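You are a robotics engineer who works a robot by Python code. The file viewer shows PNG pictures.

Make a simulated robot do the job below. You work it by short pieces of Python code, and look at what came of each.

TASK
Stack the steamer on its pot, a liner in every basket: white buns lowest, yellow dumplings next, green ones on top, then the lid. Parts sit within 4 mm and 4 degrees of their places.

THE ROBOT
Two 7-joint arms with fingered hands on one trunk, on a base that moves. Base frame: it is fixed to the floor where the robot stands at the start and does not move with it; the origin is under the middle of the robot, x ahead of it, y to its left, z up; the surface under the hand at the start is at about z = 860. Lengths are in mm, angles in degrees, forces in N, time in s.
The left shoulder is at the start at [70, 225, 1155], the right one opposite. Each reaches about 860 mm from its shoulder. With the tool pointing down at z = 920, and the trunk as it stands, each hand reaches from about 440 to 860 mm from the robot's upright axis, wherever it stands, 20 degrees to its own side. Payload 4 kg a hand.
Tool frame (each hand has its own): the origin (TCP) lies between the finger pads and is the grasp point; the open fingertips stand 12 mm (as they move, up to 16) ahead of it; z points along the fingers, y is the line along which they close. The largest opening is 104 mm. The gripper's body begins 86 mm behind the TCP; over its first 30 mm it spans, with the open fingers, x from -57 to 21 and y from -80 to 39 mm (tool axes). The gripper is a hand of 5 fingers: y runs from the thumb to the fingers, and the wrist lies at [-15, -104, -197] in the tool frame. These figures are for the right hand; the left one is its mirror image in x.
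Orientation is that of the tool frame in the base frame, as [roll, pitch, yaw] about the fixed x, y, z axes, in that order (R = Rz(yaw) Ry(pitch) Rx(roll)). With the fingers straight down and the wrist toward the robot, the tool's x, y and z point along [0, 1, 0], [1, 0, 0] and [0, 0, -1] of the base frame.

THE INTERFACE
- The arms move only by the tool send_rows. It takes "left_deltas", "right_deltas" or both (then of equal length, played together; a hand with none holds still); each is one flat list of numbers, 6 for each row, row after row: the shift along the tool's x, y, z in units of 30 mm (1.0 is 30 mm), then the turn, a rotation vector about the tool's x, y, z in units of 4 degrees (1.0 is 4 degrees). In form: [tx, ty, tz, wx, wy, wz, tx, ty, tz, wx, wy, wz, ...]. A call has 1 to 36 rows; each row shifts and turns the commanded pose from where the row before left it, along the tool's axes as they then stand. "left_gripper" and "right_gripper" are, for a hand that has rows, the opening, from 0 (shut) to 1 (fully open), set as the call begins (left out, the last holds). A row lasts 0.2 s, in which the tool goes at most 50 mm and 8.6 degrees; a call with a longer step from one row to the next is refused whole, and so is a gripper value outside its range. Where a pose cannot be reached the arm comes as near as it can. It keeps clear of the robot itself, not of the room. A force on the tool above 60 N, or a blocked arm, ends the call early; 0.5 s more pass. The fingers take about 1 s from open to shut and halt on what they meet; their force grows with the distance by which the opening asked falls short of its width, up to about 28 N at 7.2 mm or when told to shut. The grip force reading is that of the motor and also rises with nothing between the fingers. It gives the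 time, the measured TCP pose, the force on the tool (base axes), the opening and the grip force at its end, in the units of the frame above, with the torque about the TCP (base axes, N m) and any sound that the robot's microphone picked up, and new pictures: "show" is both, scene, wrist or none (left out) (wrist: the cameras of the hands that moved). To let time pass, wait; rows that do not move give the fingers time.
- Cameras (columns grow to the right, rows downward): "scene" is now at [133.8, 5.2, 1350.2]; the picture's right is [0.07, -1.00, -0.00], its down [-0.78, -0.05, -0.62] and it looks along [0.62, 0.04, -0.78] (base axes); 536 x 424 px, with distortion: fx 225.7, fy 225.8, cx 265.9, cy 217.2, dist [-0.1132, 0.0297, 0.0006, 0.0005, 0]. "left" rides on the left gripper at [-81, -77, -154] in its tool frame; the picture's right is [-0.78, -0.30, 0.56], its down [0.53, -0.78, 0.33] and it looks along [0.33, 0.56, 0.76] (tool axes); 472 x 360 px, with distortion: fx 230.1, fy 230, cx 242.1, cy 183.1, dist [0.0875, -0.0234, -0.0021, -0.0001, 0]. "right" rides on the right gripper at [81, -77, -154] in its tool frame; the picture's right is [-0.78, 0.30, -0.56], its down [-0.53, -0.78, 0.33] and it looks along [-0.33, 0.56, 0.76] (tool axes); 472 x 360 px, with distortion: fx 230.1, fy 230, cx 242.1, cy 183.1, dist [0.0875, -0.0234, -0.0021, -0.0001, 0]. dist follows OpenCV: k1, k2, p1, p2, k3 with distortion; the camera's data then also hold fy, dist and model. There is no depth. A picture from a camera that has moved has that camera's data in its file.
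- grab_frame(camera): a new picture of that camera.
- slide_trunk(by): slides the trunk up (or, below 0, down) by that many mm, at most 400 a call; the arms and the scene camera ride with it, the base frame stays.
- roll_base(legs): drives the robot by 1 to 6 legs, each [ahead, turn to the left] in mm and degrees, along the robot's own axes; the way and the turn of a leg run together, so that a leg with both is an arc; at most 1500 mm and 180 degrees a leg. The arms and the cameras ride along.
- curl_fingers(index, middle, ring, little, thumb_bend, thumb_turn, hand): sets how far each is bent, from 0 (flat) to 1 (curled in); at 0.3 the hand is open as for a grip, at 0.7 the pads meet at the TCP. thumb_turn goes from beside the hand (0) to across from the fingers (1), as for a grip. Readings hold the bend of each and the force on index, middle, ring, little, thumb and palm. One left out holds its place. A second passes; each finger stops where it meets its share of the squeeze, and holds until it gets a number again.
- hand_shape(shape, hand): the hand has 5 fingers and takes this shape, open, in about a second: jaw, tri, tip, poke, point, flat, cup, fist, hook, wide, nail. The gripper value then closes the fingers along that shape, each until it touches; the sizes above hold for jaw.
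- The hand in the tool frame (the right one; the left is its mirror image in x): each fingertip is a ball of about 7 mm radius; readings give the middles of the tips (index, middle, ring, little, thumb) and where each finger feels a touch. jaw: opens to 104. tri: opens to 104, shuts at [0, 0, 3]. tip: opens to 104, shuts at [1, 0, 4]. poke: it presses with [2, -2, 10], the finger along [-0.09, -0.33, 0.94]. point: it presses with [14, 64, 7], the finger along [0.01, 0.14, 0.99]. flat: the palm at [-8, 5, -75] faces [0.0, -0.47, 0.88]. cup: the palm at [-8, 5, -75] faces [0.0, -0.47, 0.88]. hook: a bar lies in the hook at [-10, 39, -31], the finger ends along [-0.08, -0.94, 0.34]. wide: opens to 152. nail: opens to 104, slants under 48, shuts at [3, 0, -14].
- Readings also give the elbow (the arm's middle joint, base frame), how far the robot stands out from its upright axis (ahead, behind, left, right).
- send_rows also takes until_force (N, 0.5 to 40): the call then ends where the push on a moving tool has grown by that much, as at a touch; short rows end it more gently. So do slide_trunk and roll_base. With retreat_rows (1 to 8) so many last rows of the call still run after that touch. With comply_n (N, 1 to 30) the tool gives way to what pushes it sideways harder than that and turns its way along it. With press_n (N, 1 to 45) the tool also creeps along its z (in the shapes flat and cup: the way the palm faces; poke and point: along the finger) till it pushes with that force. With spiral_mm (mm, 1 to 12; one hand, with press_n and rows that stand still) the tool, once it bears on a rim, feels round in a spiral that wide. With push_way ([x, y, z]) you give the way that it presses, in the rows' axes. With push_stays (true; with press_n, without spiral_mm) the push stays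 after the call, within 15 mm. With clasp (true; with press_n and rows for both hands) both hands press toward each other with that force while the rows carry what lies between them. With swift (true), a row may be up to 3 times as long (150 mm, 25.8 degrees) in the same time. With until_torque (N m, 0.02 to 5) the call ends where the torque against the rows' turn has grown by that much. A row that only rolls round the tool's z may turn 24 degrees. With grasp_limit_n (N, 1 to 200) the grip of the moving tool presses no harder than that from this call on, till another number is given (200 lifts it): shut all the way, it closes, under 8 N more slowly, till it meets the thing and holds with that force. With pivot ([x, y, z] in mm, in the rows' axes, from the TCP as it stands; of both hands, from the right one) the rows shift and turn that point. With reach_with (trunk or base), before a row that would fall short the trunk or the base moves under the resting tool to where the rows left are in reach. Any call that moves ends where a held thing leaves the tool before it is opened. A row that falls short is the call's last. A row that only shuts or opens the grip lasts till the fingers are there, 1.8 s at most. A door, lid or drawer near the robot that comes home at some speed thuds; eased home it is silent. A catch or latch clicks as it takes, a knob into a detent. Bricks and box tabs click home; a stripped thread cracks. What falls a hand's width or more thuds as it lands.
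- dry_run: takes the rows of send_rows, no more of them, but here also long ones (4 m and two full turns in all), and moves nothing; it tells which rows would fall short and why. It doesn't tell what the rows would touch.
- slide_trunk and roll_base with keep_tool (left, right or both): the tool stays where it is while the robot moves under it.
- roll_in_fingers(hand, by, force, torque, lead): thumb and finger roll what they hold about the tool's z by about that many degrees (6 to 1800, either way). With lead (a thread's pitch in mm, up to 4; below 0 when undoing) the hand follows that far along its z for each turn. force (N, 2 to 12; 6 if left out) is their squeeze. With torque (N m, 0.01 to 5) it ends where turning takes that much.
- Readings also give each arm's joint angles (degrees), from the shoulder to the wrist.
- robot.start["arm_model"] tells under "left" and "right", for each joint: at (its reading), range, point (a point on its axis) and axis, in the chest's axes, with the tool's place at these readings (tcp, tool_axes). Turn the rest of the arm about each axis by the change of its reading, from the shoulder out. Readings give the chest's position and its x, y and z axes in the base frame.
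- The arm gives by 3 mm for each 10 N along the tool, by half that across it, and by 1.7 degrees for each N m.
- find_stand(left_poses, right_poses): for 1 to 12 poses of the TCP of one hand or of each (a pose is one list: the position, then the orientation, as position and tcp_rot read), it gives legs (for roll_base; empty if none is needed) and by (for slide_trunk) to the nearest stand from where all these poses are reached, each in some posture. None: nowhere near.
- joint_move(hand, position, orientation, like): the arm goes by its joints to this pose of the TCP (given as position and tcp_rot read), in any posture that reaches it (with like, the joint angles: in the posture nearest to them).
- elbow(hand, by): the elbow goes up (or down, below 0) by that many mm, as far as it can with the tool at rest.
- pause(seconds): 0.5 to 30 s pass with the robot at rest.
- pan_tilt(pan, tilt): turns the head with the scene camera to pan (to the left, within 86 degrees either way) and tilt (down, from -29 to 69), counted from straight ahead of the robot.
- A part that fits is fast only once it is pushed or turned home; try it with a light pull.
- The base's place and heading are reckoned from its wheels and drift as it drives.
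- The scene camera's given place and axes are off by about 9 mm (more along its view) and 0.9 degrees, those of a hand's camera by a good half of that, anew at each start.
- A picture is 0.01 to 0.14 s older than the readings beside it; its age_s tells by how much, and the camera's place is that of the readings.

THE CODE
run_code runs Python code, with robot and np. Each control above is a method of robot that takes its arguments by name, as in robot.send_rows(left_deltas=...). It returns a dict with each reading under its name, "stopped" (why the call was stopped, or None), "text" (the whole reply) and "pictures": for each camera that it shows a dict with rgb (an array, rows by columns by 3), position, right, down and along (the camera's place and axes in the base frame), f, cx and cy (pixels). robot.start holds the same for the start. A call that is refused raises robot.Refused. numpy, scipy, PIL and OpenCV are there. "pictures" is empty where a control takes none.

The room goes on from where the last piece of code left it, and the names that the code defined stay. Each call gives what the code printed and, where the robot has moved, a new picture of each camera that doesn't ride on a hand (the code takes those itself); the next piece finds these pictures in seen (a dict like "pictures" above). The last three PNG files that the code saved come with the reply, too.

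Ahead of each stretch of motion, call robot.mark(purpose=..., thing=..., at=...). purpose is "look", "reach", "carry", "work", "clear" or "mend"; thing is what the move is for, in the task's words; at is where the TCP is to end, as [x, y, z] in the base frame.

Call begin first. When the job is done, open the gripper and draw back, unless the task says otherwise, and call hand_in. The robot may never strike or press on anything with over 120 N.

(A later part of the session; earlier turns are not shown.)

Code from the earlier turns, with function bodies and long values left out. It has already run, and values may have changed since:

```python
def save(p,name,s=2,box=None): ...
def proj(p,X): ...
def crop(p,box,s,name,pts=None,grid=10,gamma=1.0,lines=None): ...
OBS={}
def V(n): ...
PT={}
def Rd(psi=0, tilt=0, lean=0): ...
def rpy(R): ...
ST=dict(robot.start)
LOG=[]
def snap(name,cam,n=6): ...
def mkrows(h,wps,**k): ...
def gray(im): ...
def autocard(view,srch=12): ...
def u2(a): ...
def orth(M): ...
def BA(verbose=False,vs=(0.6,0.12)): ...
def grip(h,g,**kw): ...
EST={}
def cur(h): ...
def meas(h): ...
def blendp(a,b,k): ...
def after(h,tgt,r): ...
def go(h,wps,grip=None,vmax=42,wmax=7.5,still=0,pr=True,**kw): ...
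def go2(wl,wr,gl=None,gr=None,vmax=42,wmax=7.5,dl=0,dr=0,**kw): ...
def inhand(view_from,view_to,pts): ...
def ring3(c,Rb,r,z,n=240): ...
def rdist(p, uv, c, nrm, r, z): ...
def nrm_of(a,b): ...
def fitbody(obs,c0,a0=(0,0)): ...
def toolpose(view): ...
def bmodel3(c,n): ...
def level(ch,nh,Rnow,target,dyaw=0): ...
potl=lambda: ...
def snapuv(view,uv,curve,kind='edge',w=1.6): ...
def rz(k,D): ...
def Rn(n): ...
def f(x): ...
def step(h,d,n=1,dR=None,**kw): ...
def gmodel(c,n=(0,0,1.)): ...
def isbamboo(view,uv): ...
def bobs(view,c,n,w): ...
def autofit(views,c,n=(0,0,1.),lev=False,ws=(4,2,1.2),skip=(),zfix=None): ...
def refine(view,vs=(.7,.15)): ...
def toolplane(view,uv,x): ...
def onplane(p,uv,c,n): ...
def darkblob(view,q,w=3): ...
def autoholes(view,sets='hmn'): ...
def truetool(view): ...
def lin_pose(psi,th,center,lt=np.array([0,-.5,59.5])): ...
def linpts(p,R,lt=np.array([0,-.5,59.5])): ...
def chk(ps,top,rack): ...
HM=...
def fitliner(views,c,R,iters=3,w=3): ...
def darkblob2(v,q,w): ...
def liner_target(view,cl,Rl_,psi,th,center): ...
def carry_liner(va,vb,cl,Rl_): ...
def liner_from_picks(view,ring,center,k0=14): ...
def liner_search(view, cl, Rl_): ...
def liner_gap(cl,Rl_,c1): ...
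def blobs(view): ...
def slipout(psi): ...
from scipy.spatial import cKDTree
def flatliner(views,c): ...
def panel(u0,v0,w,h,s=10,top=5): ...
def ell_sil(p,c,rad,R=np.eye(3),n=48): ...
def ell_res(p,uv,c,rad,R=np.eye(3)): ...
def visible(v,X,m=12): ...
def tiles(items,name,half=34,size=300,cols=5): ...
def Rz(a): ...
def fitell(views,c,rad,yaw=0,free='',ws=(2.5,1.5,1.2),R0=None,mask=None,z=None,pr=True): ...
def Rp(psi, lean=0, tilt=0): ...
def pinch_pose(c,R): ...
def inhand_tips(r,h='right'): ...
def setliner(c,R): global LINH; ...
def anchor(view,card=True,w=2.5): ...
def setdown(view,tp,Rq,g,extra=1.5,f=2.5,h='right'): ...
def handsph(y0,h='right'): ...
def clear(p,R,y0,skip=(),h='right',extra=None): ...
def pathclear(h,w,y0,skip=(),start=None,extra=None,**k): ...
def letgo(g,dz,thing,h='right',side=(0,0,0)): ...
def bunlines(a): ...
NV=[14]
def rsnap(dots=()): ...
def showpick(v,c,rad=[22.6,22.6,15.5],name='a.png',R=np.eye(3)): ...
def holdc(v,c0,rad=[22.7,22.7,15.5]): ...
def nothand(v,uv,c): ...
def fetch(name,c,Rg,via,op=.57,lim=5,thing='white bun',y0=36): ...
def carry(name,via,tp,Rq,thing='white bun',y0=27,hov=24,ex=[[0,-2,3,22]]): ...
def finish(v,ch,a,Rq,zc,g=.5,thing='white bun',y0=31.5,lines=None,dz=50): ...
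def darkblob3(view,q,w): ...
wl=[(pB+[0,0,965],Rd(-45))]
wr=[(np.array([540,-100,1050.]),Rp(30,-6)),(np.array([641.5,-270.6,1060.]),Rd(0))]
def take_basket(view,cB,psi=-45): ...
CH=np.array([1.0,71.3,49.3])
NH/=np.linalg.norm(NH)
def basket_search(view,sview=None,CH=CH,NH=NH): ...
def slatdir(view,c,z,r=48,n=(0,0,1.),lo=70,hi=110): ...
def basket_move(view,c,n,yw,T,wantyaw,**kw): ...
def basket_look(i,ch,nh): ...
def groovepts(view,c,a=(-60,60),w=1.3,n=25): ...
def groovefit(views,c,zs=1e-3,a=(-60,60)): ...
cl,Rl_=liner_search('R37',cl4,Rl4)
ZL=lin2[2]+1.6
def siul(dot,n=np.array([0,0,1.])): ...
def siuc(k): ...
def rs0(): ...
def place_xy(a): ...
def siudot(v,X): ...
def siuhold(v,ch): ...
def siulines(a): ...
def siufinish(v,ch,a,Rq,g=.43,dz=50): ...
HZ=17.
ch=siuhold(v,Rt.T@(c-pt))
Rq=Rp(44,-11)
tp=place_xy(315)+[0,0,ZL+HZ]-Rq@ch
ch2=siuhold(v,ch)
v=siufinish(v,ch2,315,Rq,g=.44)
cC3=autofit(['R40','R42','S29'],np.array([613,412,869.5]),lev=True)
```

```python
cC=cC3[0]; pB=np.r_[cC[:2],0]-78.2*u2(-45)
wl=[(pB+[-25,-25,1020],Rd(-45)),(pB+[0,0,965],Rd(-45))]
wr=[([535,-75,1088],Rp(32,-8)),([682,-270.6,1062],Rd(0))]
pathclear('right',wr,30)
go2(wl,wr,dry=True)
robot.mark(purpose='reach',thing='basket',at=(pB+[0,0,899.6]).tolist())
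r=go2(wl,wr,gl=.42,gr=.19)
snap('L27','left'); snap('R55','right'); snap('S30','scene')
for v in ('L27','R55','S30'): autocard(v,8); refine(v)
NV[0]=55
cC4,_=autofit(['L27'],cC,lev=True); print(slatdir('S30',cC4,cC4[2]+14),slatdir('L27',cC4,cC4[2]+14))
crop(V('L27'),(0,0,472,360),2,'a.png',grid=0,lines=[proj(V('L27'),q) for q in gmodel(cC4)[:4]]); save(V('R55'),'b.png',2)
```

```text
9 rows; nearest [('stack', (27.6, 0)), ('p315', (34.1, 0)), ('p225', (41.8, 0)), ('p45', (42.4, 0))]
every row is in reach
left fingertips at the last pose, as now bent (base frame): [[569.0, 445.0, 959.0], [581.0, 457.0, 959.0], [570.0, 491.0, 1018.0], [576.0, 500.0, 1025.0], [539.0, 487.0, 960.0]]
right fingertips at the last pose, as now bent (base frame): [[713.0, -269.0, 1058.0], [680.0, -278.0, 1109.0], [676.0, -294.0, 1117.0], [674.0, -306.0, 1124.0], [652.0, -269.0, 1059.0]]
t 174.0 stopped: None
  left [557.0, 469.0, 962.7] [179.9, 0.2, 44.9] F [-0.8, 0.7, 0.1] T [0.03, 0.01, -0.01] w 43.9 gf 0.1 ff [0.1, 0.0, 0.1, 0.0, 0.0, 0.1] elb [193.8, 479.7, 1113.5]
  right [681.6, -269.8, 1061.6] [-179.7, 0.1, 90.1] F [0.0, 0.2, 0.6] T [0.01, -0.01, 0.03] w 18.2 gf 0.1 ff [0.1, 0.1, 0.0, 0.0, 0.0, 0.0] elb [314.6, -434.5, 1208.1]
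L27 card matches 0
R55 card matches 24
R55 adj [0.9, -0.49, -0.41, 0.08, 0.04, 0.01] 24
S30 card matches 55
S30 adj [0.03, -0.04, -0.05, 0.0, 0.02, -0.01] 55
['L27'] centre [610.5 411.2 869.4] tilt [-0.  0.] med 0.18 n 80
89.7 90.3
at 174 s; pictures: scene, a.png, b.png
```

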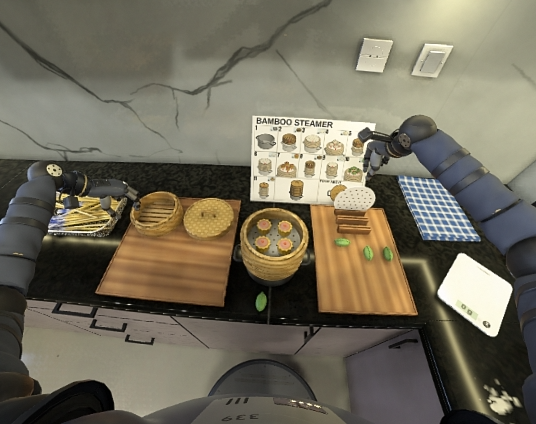

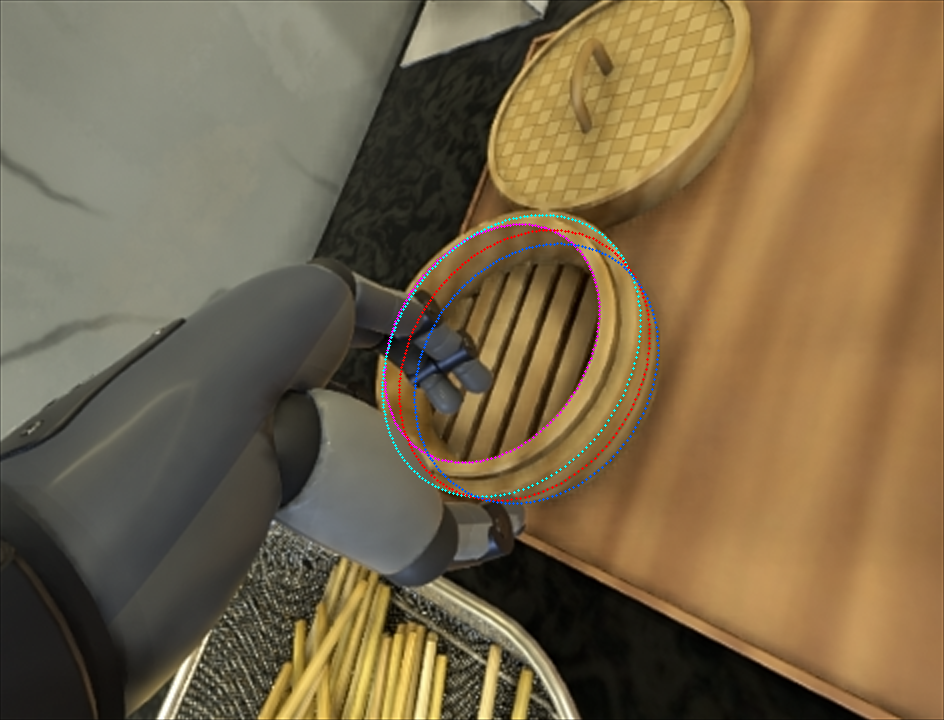

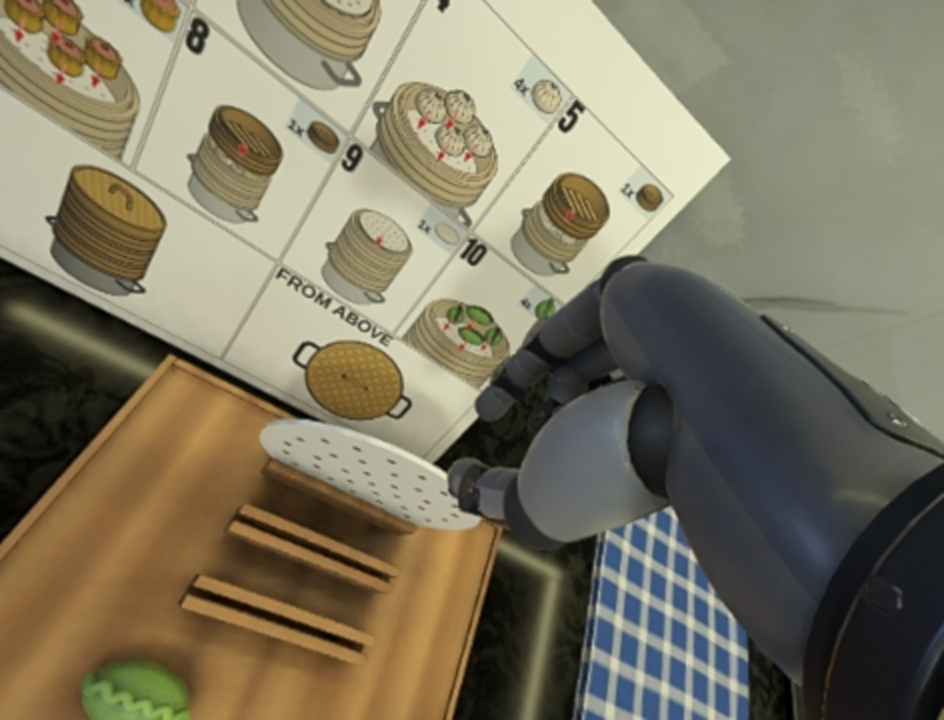

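```python
robot.mark(purpose='reach',thing='basket',at=(np.r_[cC4[:2],0]-78.2*u2(-45)+[0,0,cC4[2]+31.5]).tolist())
r=take_basket('L27',cC4)
snap('L28','left'); cC5,n5=autofit(['L28'],cC4); pt,Rt=truetool('L28'); print(Rt.T@(cC5-pt),Rt.T@n5*100)
crop(V('L28'),(0,0,472,360),2,'a.png',grid=0,lines=[proj(V('L28'),q) for q in gmodel(cC5,n5)[:4]])
```

```text
t 175.3 stopped: None
  left [556.0, 465.6, 899.6] [179.9, 0.2, 44.9] F [0.4, 0.6, -0.6] T [0.0, -0.02, -0.03] w 43.9 gf 0.1 ff [0.1, 0.1, 0.0, 0.1, 0.1, 0.0] elb [192.5, 465.2, 1097.4]
t 177.8 stopped: None
  left [556.0, 466.6, 901.0] [-180.0, 0.0, 45.0] F [0.3, 0.0, -0.6] T [-0.02, -0.02, 0.01] w 8.9 gf 21.9 ff [11.6, 8.8, 0.0, 0.1, 20.5, 0.1] elb [191.2, 464.2, 1098.5]
   left_touch [[-9.3, 6.6, 3.4], [9.4, 5.9, 2.8], None, None, [-0.4, -7.1, 1.4]]
   tips [[-8.9, 9.8, 4.7], [10.3, 11.1, 2.8], [25.6, -6.7, -59.4], [34.5, -8.1, -66.8], [0.2, -12.4, 2.3]]
['L28'] centre [610.  414.2 872.1] tilt [-1.4 -1.3] med 0.14 n 64
[ 0.9 75.6 29.4] [ -3.6  -0.1 -99.9]
at 178 s; pictures: scene, a.png
```

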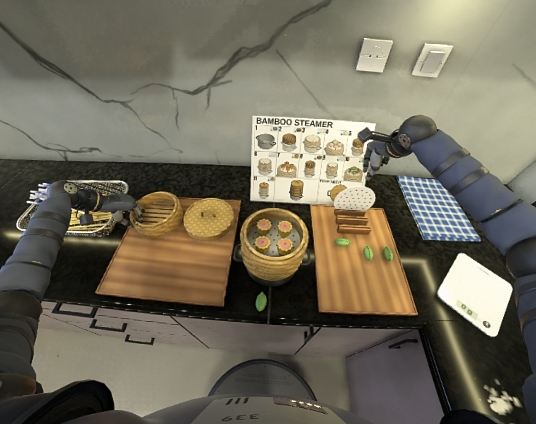

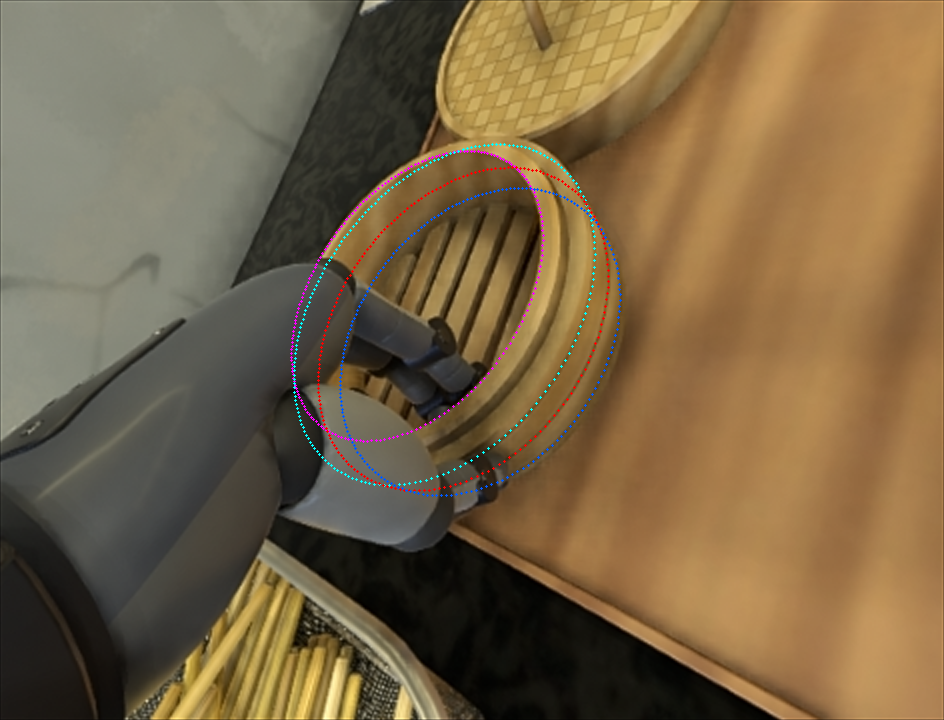

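```python
print(CH,NH)
Z3=1024.3; T3=np.array([467.2,2.0,Z3])
p0,R0_=cur('left')
tp,tR=level(CH,NH,Rd(-45),T3+[0,0,30]); print(tp,rpy(tR))
w=[(p0+[0,0,70],Rd(-45,7),22),([520,360,1060],tR),([450,200,1108],tR),(tp+[0,0,18],tR),(tp,tR,15)]
d=robot.dry_run(left_deltas=mkrows('left',w,vmax=30))['text']; print(d[:30]); assert 'every row is in reach' in d
robot.mark(purpose='carry',thing='basket',at=(tp-[0,0,30]).tolist())
r=go('left',w,vmax=30,wmax=4)
def basket_look(i,j,ch,nh):
    l,s='L%d'%i,'S%d'%j; snap(l,'left'); snap(s,'scene')
    for v in (l,s): autocard(v,8); refine(v)
    c,n=basket_search(l,None,ch,nh); pt,Rt=truetool(l); yw=slatdir(s,c,c[2]+14,n=n); print('in hand',Rt.T@(c-pt),Rt.T@n*100,'yaw',yw,ST['left_finger forces'])
    crop(V(l),(150,60,370,320),4,'a.png',lines=[proj(V(l),q) for q in gmodel(c,n)[:4]])
    crop(V(s),(210,170,340,300),7,'b.png',lines=[proj(V(s),q) for q in gmodel(c,n)[:4]])
    return l,c,n,yw
l,c,n,yw=basket_look(29,31,CH,NH)
```

```text
[ 1.  71.3 49.3] [ 0.   0.2 -1. ]
[ 410.1   57.7 1088.3] [168.5   0.   45. ]
every row is in reach
left fin
t 182.6 stopped: None
  left [411.3, 58.2, 1087.4] [168.4, -0.1, 45.3] F [0.0, -0.7, -1.0] T [0.04, 0.12, -0.01] w 7.4 gf 22.5 ff [13.4, 8.2, 0.0, 0.0, 21.5, 0.0] elb [245.1, 392.6, 1058.4]
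   left_touch [[-8.8, 6.4, 2.2], [7.5, 5.2, 2.3], None, None, [-2.4, -7.8, 3.9]]
L29 card matches 22
L29 adj [0.18, -0.42, 0.28, 0.16, 0.1, -0.03] 22
S31 card matches 51
S31 adj [0.03, -0.03, -0.04, -0.0, 0.02, -0.03] 51
search 40.5 (2.25, 4.0, -4.5)
['L29'] centre [ 469.7   11.5 1050.4] tilt [ 1.3 -0.8] med 0.09 n 49
in hand [ 8.3 66.8 51.7] [  0.8  22.1 -97.5] yaw 97.7 [13.4, 8.2, 0.0, 0.0, 21.5, 0.0]
at 183 s; pictures: scene, a.png, b.png
```

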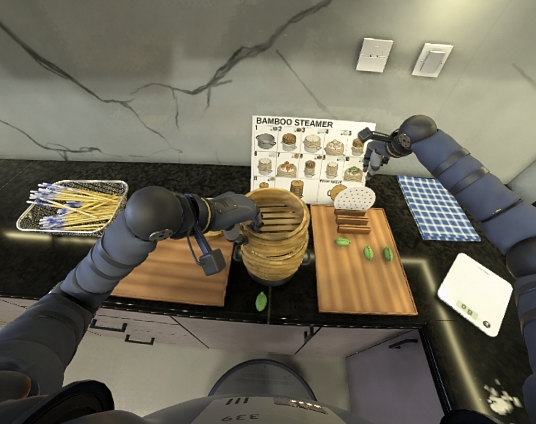

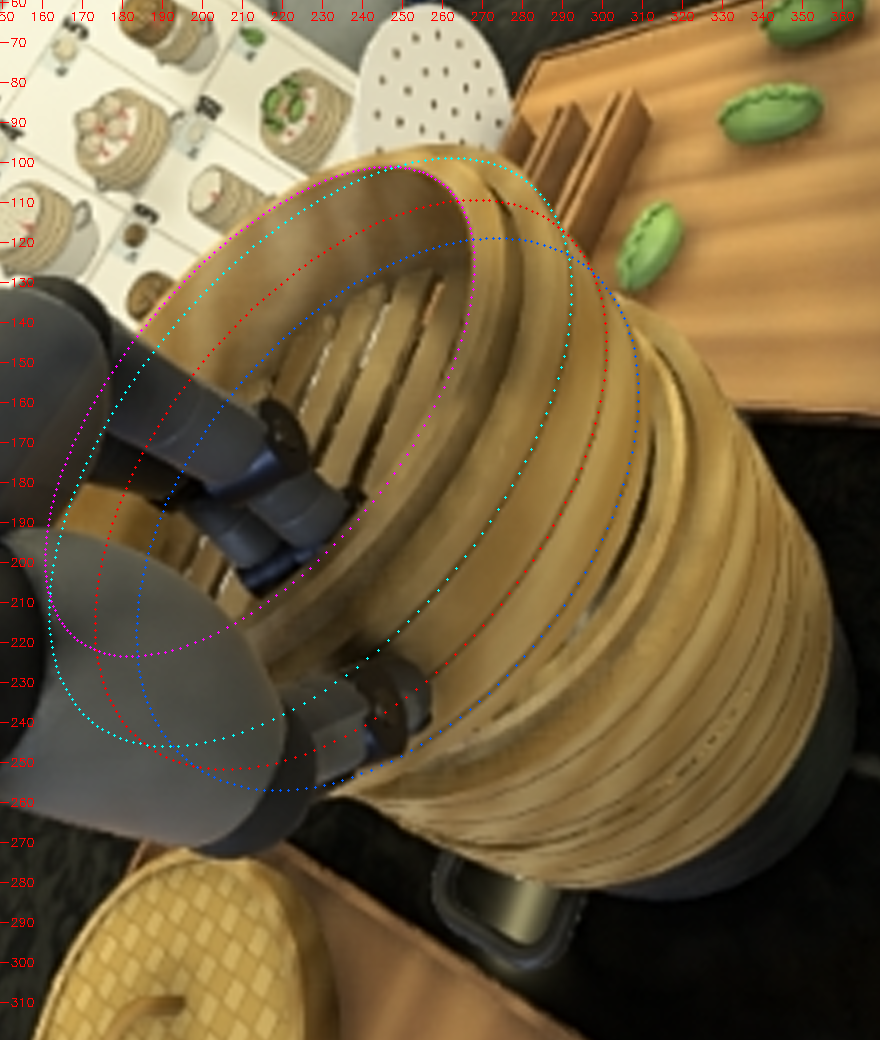

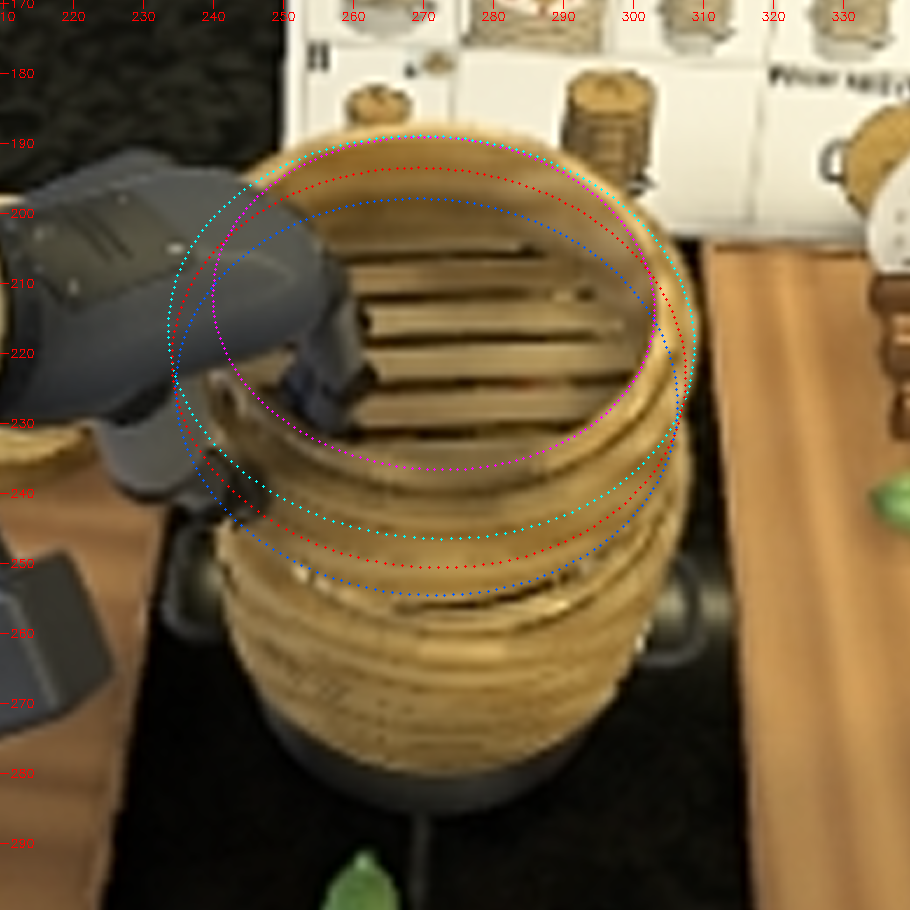

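```python
cb,nb=autofit([l,'S31'],c,n,ws=(1.5,1.2,1.2),skip=('bot',))
robot.mark(purpose='carry',thing='basket',at=(tp-[0,0,30]).tolist())
ch,nh,r=basket_move(l,(c+cb)/2,(n+nb)/2,yw,T3+[0,0,13],89.3,vmax=3,wmax=1.1)
l,c,n,yw=basket_look(30,32,ch,nh)
cb,nb=autofit([l,'S32'],c,n,ws=(1.5,1.2,1.2),skip=('bot',))
```

```text
['L29', 'S31'] centre [ 470.1   11.1 1050.2] tilt [ 1.1 -0.7] med 0.15 n 84
move [  4.2  -0.5 -14.9] [167.3  -0.4  36.9]
t 184.6 stopped: None
  left [415.4, 57.8, 1073.2] [167.4, -0.4, 36.8] F [0.2, -0.4, -1.0] T [0.08, 0.06, -0.05] w 6.8 gf 22.2 ff [12.2, 9.7, 0.0, 0.0, 21.7, 0.1] elb [230.2, 403.5, 1055.4]
   left_touch [[-9.8, 6.8, 3.5], [6.9, 5.7, 1.6], None, None, [-0.6, -8.1, 3.6]]
L30 card matches 18
L30 adj [0.04, -0.13, 0.31, 0.02, 0.06, -0.0] 18
S32 card matches 52
S32 adj [0.01, -0.03, -0.05, -0.0, 0.01, -0.01] 51
search 60.3 (0.75, -1.0, 5.25)
['L30'] centre [ 463.9   -1.4 1037.4] tilt [ 0.2 -0.9] med 0.1 n 53
in hand [ 1.6 67.  52.3] [ -0.1  23.  -97.3] yaw 83.3 [12.2, 9.7, 0.0, 0.0, 21.7, 0.1]
['L30', 'S32'] centre [ 464.1   -1.8 1037. ] tilt [ 0.2 -0.8] med 0.12 n 90
at 185 s; pictures: scene, a.png, b.png
```

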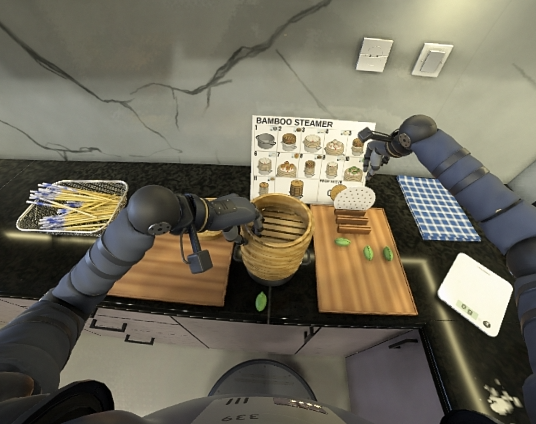

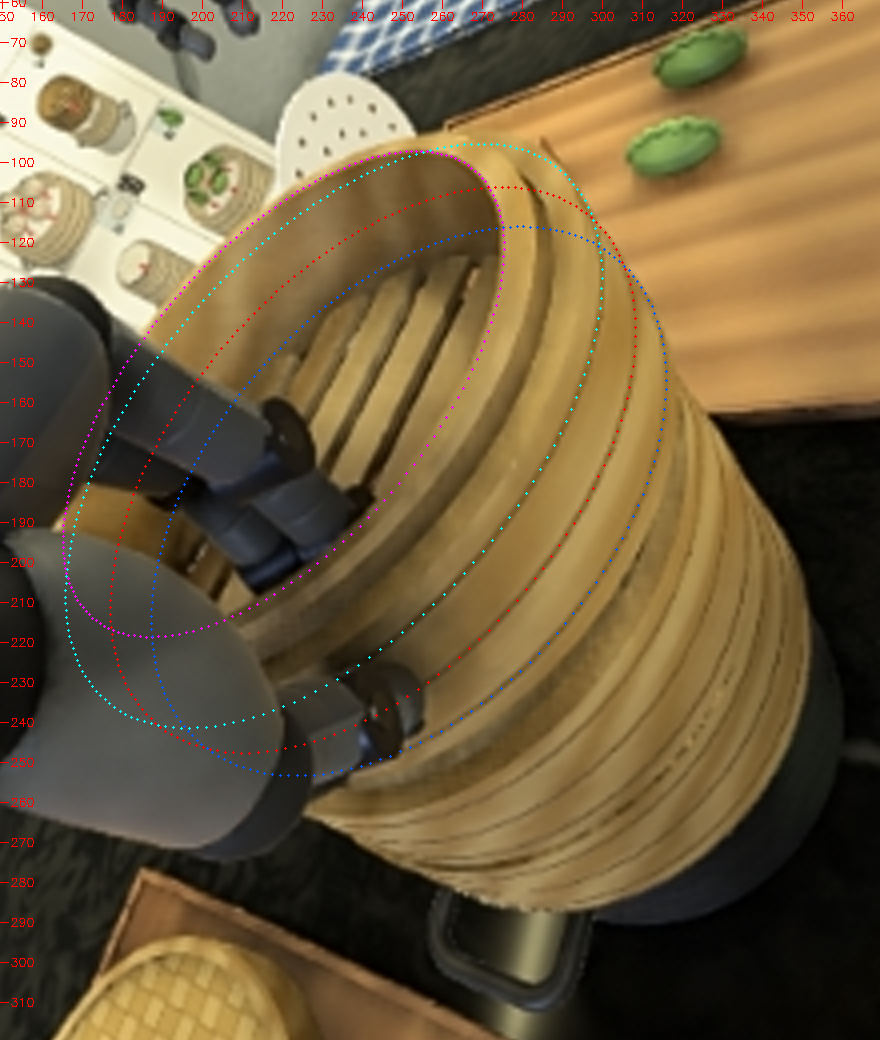

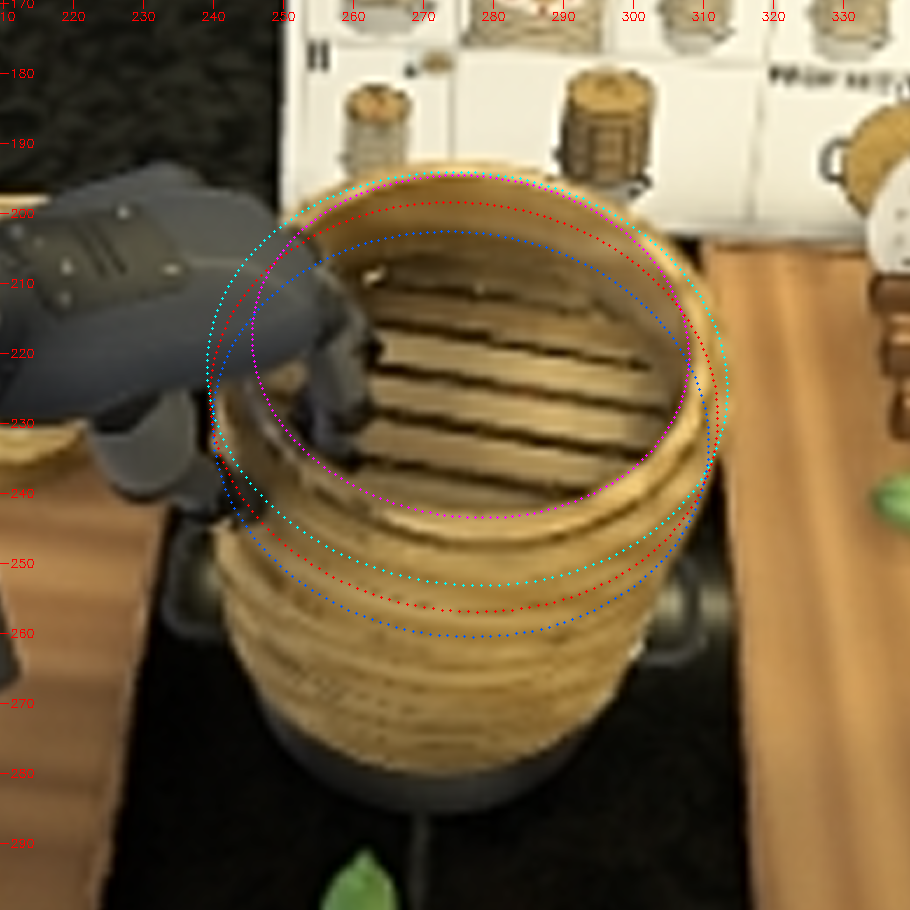

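```python
T3=np.array([467.0,1.8,Z3])
ch,nh,r=basket_move(l,(c+cb)/2,(n+nb)/2,yw,T3+[0,0,9],89.0,vmax=2,wmax=.7)
l,c,n,yw=basket_look(31,33,ch,nh)
cb,nb=autofit([l,'S33'],c,n,ws=(1.5,1.2,1.2),skip=('bot',))
```

```text
move [-2.9 -1.1 -5. ] [166.8   0.   42.7]
t 187.1 stopped: None
  left [413.8, 57.4, 1069.0] [166.3, 0.1, 42.5] F [0.9, -1.0, -0.8] T [0.11, 0.07, -0.04] w 6.8 gf 21.8 ff [11.9, 10.1, 0.0, 0.0, 21.9, 0.0] elb [221.2, 401.5, 1045.2]
   left_touch [[-9.1, 6.2, 3.5], [8.6, 7.0, 2.3], None, None, [0.9, -8.0, 4.7]]
L31 card matches 20
L31 adj [-0.14, -0.2, 0.14, 0.07, -0.05, -0.0] 20
S33 card matches 51
S33 adj [0.02, -0.03, -0.05, 0.0, 0.02, -0.02] 51
search 60.0 (0.75, -1.0, 3.75)
['L31'] centre [ 463.3   -1.5 1033. ] tilt [-0.2 -0.8] med 0.09 n 56
in hand [-2.6 66.2 52.7] [ -1.3  24.3 -97. ] yaw 85.2 [11.9, 10.1, 0.0, 0.0, 21.9, 0.0]
['L31', 'S33'] centre [ 463.4   -1.7 1033. ] tilt [-0.2 -0.7] med 0.11 n 94
at 187 s; pictures: scene, a.png, b.png
```

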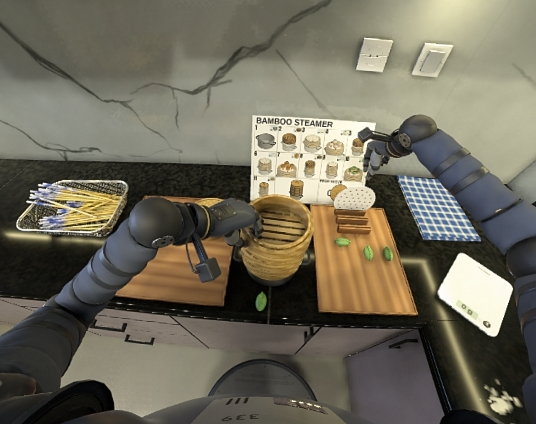

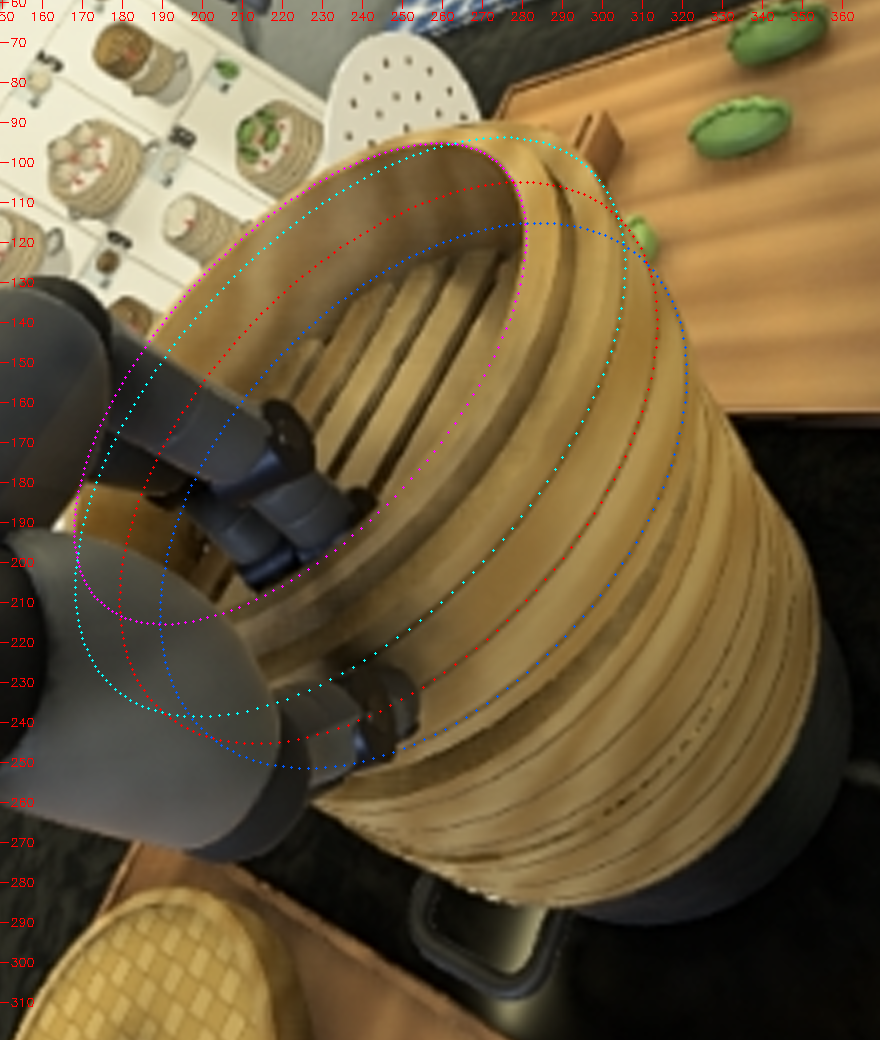

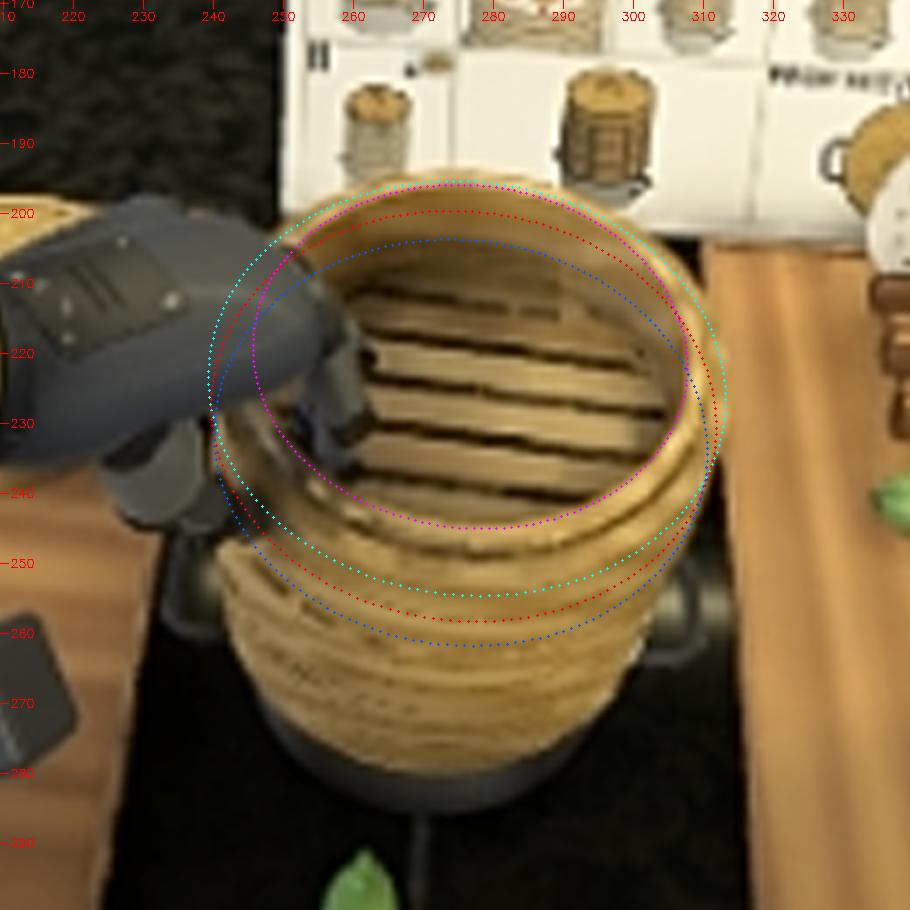

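```python
pt,Rt=truetool(l); c_=(c+cb)/2; n_=(n+nb)/2
D=Rz(-1.2); cp=pt+D@(c_-pt); EST['left']=blendp(EST['left'],(pt,Rt),.85)
ch,nh=Rt.T@(cp-pt),Rt.T@(D@n_)
tp,tR=level(ch,nh,Rt,T3,dyaw=89.4-(yw-1.2)); print(tp-pt,rpy(tR))
robot.mark(purpose='carry',thing='basket',at=tp.tolist())
r=go('left',[(tp+[0,0,8.7],tR),(tp+[0,0,7.5],tR,1.2),(tp-[0,0,1.5],tR)],vmax=3.5,wmax=1.5,until_force=4)
l,c,n,yw=basket_look(32,34,ch,nh)
cb,nb=autofit([l,'S34'],c,n,ws=(1.5,1.2,1.2),skip=('bot',))
```

```text
[-0.4  0.  -9.4] [166.    0.7  47.9]
t 189.2 stopped: None
  left [413.5, 55.6, 1057.8] [165.9, 0.7, 47.9] F [-0.7, -0.3, -0.7] T [0.08, 0.06, -0.02] w 6.7 gf 21.9 ff [11.6, 8.9, 0.1, 0.1, 20.5, 0.0] elb [205.6, 392.9, 1035.3]
   left_touch [[-8.6, 6.8, 2.8], [8.5, 6.6, 3.1], None, None, [-0.8, -8.2, 3.9]]
L32 card matches 28
L32 adj [-0.16, -0.24, 0.08, 0.09, -0.05, 0.04] 28
S34 card matches 52
S34 adj [0.02, -0.03, -0.07, -0.0, 0.01, -0.02] 52
search 56.4 (-0.75, 0.0, -0.75)
['L32'] centre [ 467.8    1.4 1022.4] tilt [-0.7  0.1] med 0.1 n 57
in hand [-2.5 66.6 52.2] [ -1.9  23.3 -97.2] yaw 90.7 [11.6, 8.9, 0.1, 0.1, 20.5, 0.0]
['L32', 'S34'] centre [ 467.8    1.5 1022.6] tilt [-0.8  0.1] med 0.12 n 96
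at 189 s; pictures: scene, a.png, b.png
```

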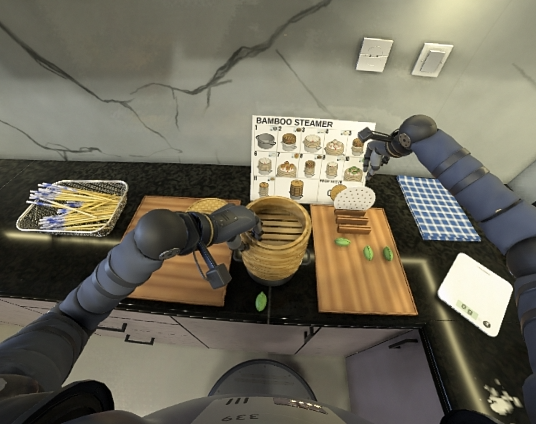

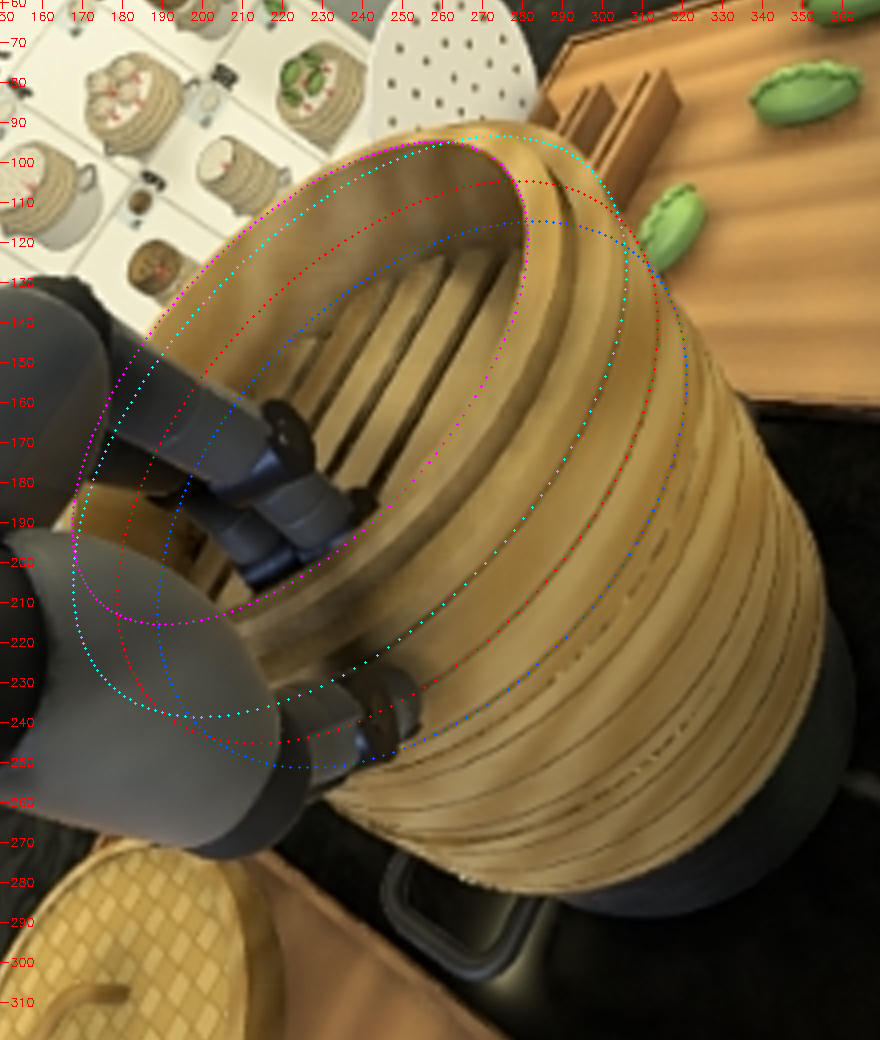

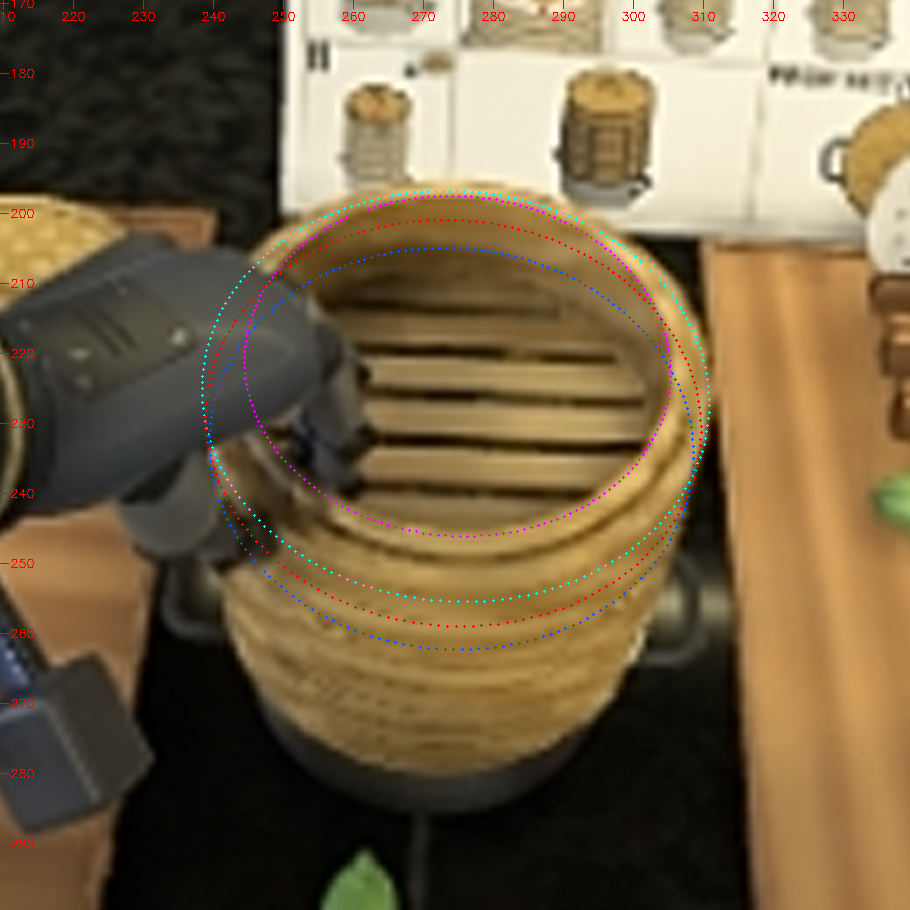

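```python
pt,Rt=truetool(l); EST['left']=blendp(EST['left'],(pt,Rt),.85)
r=step('left',[0,0,-2.5],n=2,until_force=3)
l,c,n,yw=basket_look(33,35,Rt.T@(c-pt),Rt.T@n)
cb,nb=autofit([l,'S35'],c,n,ws=(1.5,1.2,1.2),skip=('bot',))
```

```text
t 190.4 stopped: stopped in row 2 (left hand): the force on the tool changed by as much as was asked; the commanded pose now lies on the row's line, as far along as the tool got
  left [413.5, 56.5, 1058.5] [165.9, 0.7, 47.9] F [-1.1, -0.3, 0.3] T [0.09, 0.06, -0.01] w 6.7 gf 22.1 ff [11.9, 9.2, 0.1, 0.0, 21.1, 0.0] elb [208.4, 394.5, 1037.0]
   left_touch [[-9.2, 5.7, 2.9], [8.0, 6.4, 2.3], None, None, [-1.5, -7.9, 3.6]]
L33 card matches 28
L33 adj [-0.06, -0.04, -0.02, 0.05, -0.02, -0.02] 28
S35 card matches 53
S35 adj [0.02, -0.02, -0.14, -0.01, 0.02, -0.02] 53
search 56.1 (0.0, 0.0, 0.0)
['L33'] centre [ 468.3    1.8 1022.5] tilt [-0.6  0. ] med 0.1 n 57
in hand [-2.6 66.7 52.2] [ -2.   23.4 -97.2] yaw 90.6 [11.9, 9.2, 0.1, 0.0, 21.1, 0.0]
['L33', 'S35'] centre [ 468.3    1.8 1022.5] tilt [-0.6  0. ] med 0.11 n 95
at 190 s; pictures: scene, a.png, b.png
```

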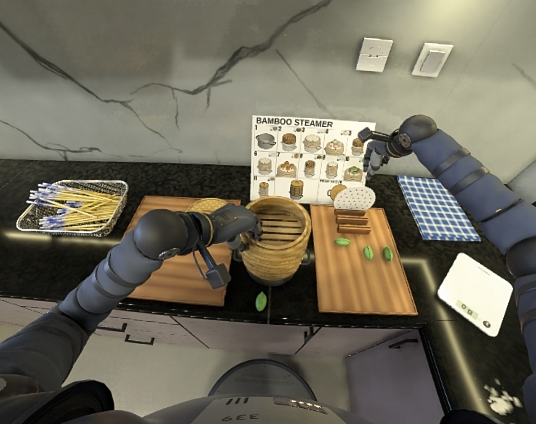

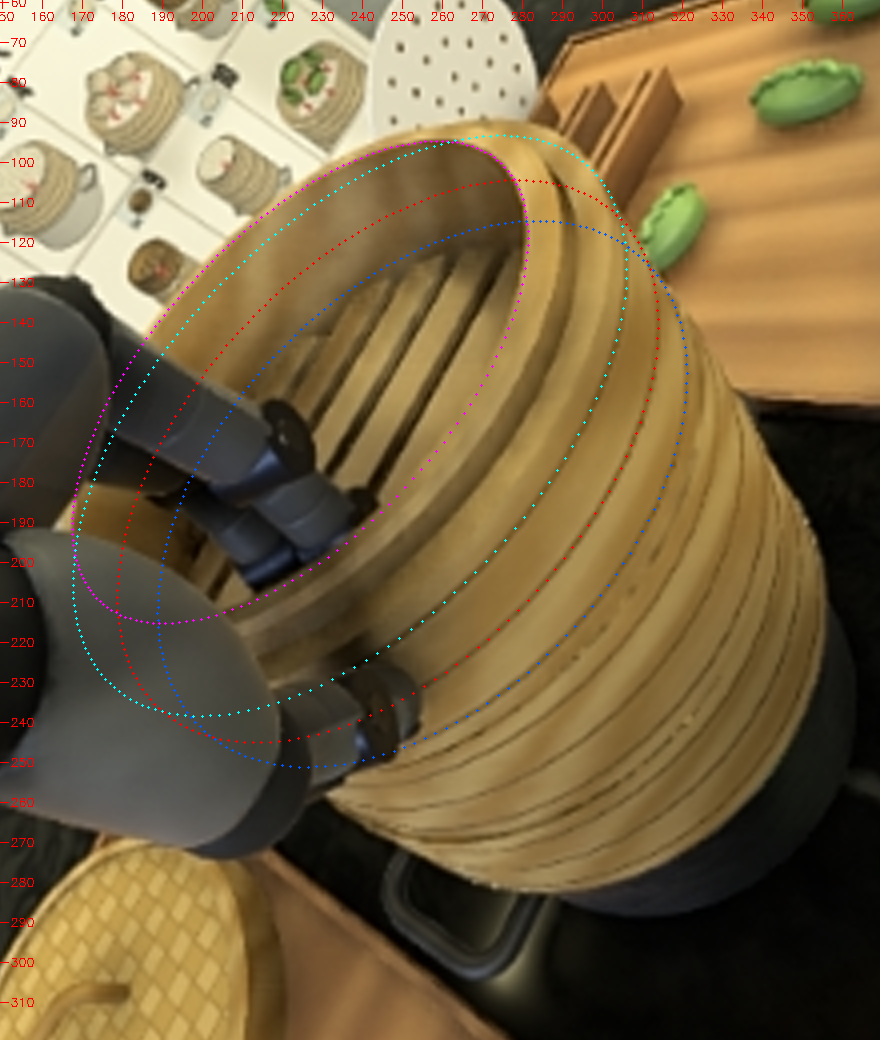

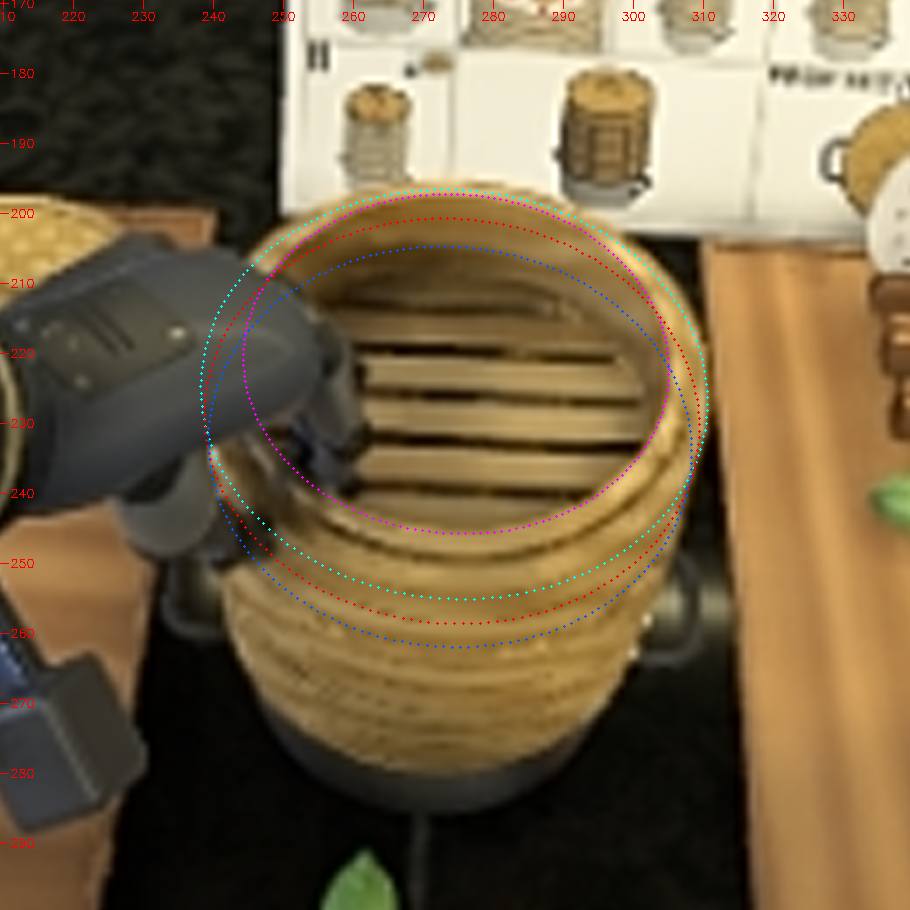

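```python
Rl0=np.array([[0,1,0],[0,0,1],[1,0,0.]]).T
cl,Rl_=fitliner(['R55','S30'],np.array([682.7,-270.6,938.]),Rl_ if False else Rl0,w=1.5) if False else (None,None)
X=np.array([[682.7-1.6,-270.6,938.]]); best=None
for a in range(0,60):
    R=Rl0@Rz(a); s=np.exp(-cKDTree(blobs('R55')).query(proj(V('R55'),np.array([682.7,-270.6,938.])+(HM+[0,0,-1.6])@R.T))[0]**2/2).sum()
    if best is None or s>best[0]: best=(s,R)
cl,Rl_=fitliner(['R55','S30','R51'],np.array([682.7,-270.6,938.]),best[1],w=1.8)
EST['right']=blendp(EST['right'],truetool('R55'),.8)
pt,Rt=truetool(l); EST['left']=blendp(EST['left'],(pt,Rt),.85)
p0,R0_=cur('left')
wl=[(p0+[0,0,50],None,20),([430,130,1150],Rd(-50,5)),([450,230,1190],Rd(-60))]
top=cl+69*np.array([0,0,1.]); gp=np.array([cl[0]+.5,cl[1],cl[2]+58.5]); print(gp)
wr=[(gp+[0,0,30],Rd(0),15),(gp,Rd(0),12)]
go2(wl,wr,dry=True)
robot.mark(purpose='clear',thing='basket',at=[450,230,1190])
r=grip('left',0.3)
```

```text
liner [ 679.7 -268.6  937.5] slope 90.0 falls toward -179.7 med 0.07 {'R55': 33, 'S30': 32, 'R51': 33}
[ 680.2 -268.6  996. ]
every row is in reach
left fingertips at the last pose, as now bent (base frame): [[447.0, 218.0, 1186.0], [463.0, 225.0, 1186.0], [470.0, 247.0, 1256.0], [479.0, 254.0, 1260.0], [443.0, 241.0, 1187.0]]
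right fingertips at the last pose, as now bent (base frame): [[698.0, -269.0, 992.0], [677.0, -277.0, 1043.0], [673.0, -293.0, 1051.0], [671.0, -305.0, 1058.0], [663.0, -269.0, 993.0]]
t 191.9 stopped: None
  left [413.6, 56.4, 1058.3] [165.9, 0.7, 47.9] F [0.4, -0.6, -0.1] T [-0.01, 0.0, -0.04] w 30.8 gf 0.0 ff [0.1, 0.1, 0.0, 0.0, 0.0, 0.1] elb [208.4, 394.5, 1037.0]
   tips [[-9.4, 22.6, 4.5], [8.1, 22.4, 3.9], [24.8, -7.7, -58.2], [36.7, -8.0, -63.9], [-0.2, -24.3, 3.2]]
at 192 s; pictures: scene
```

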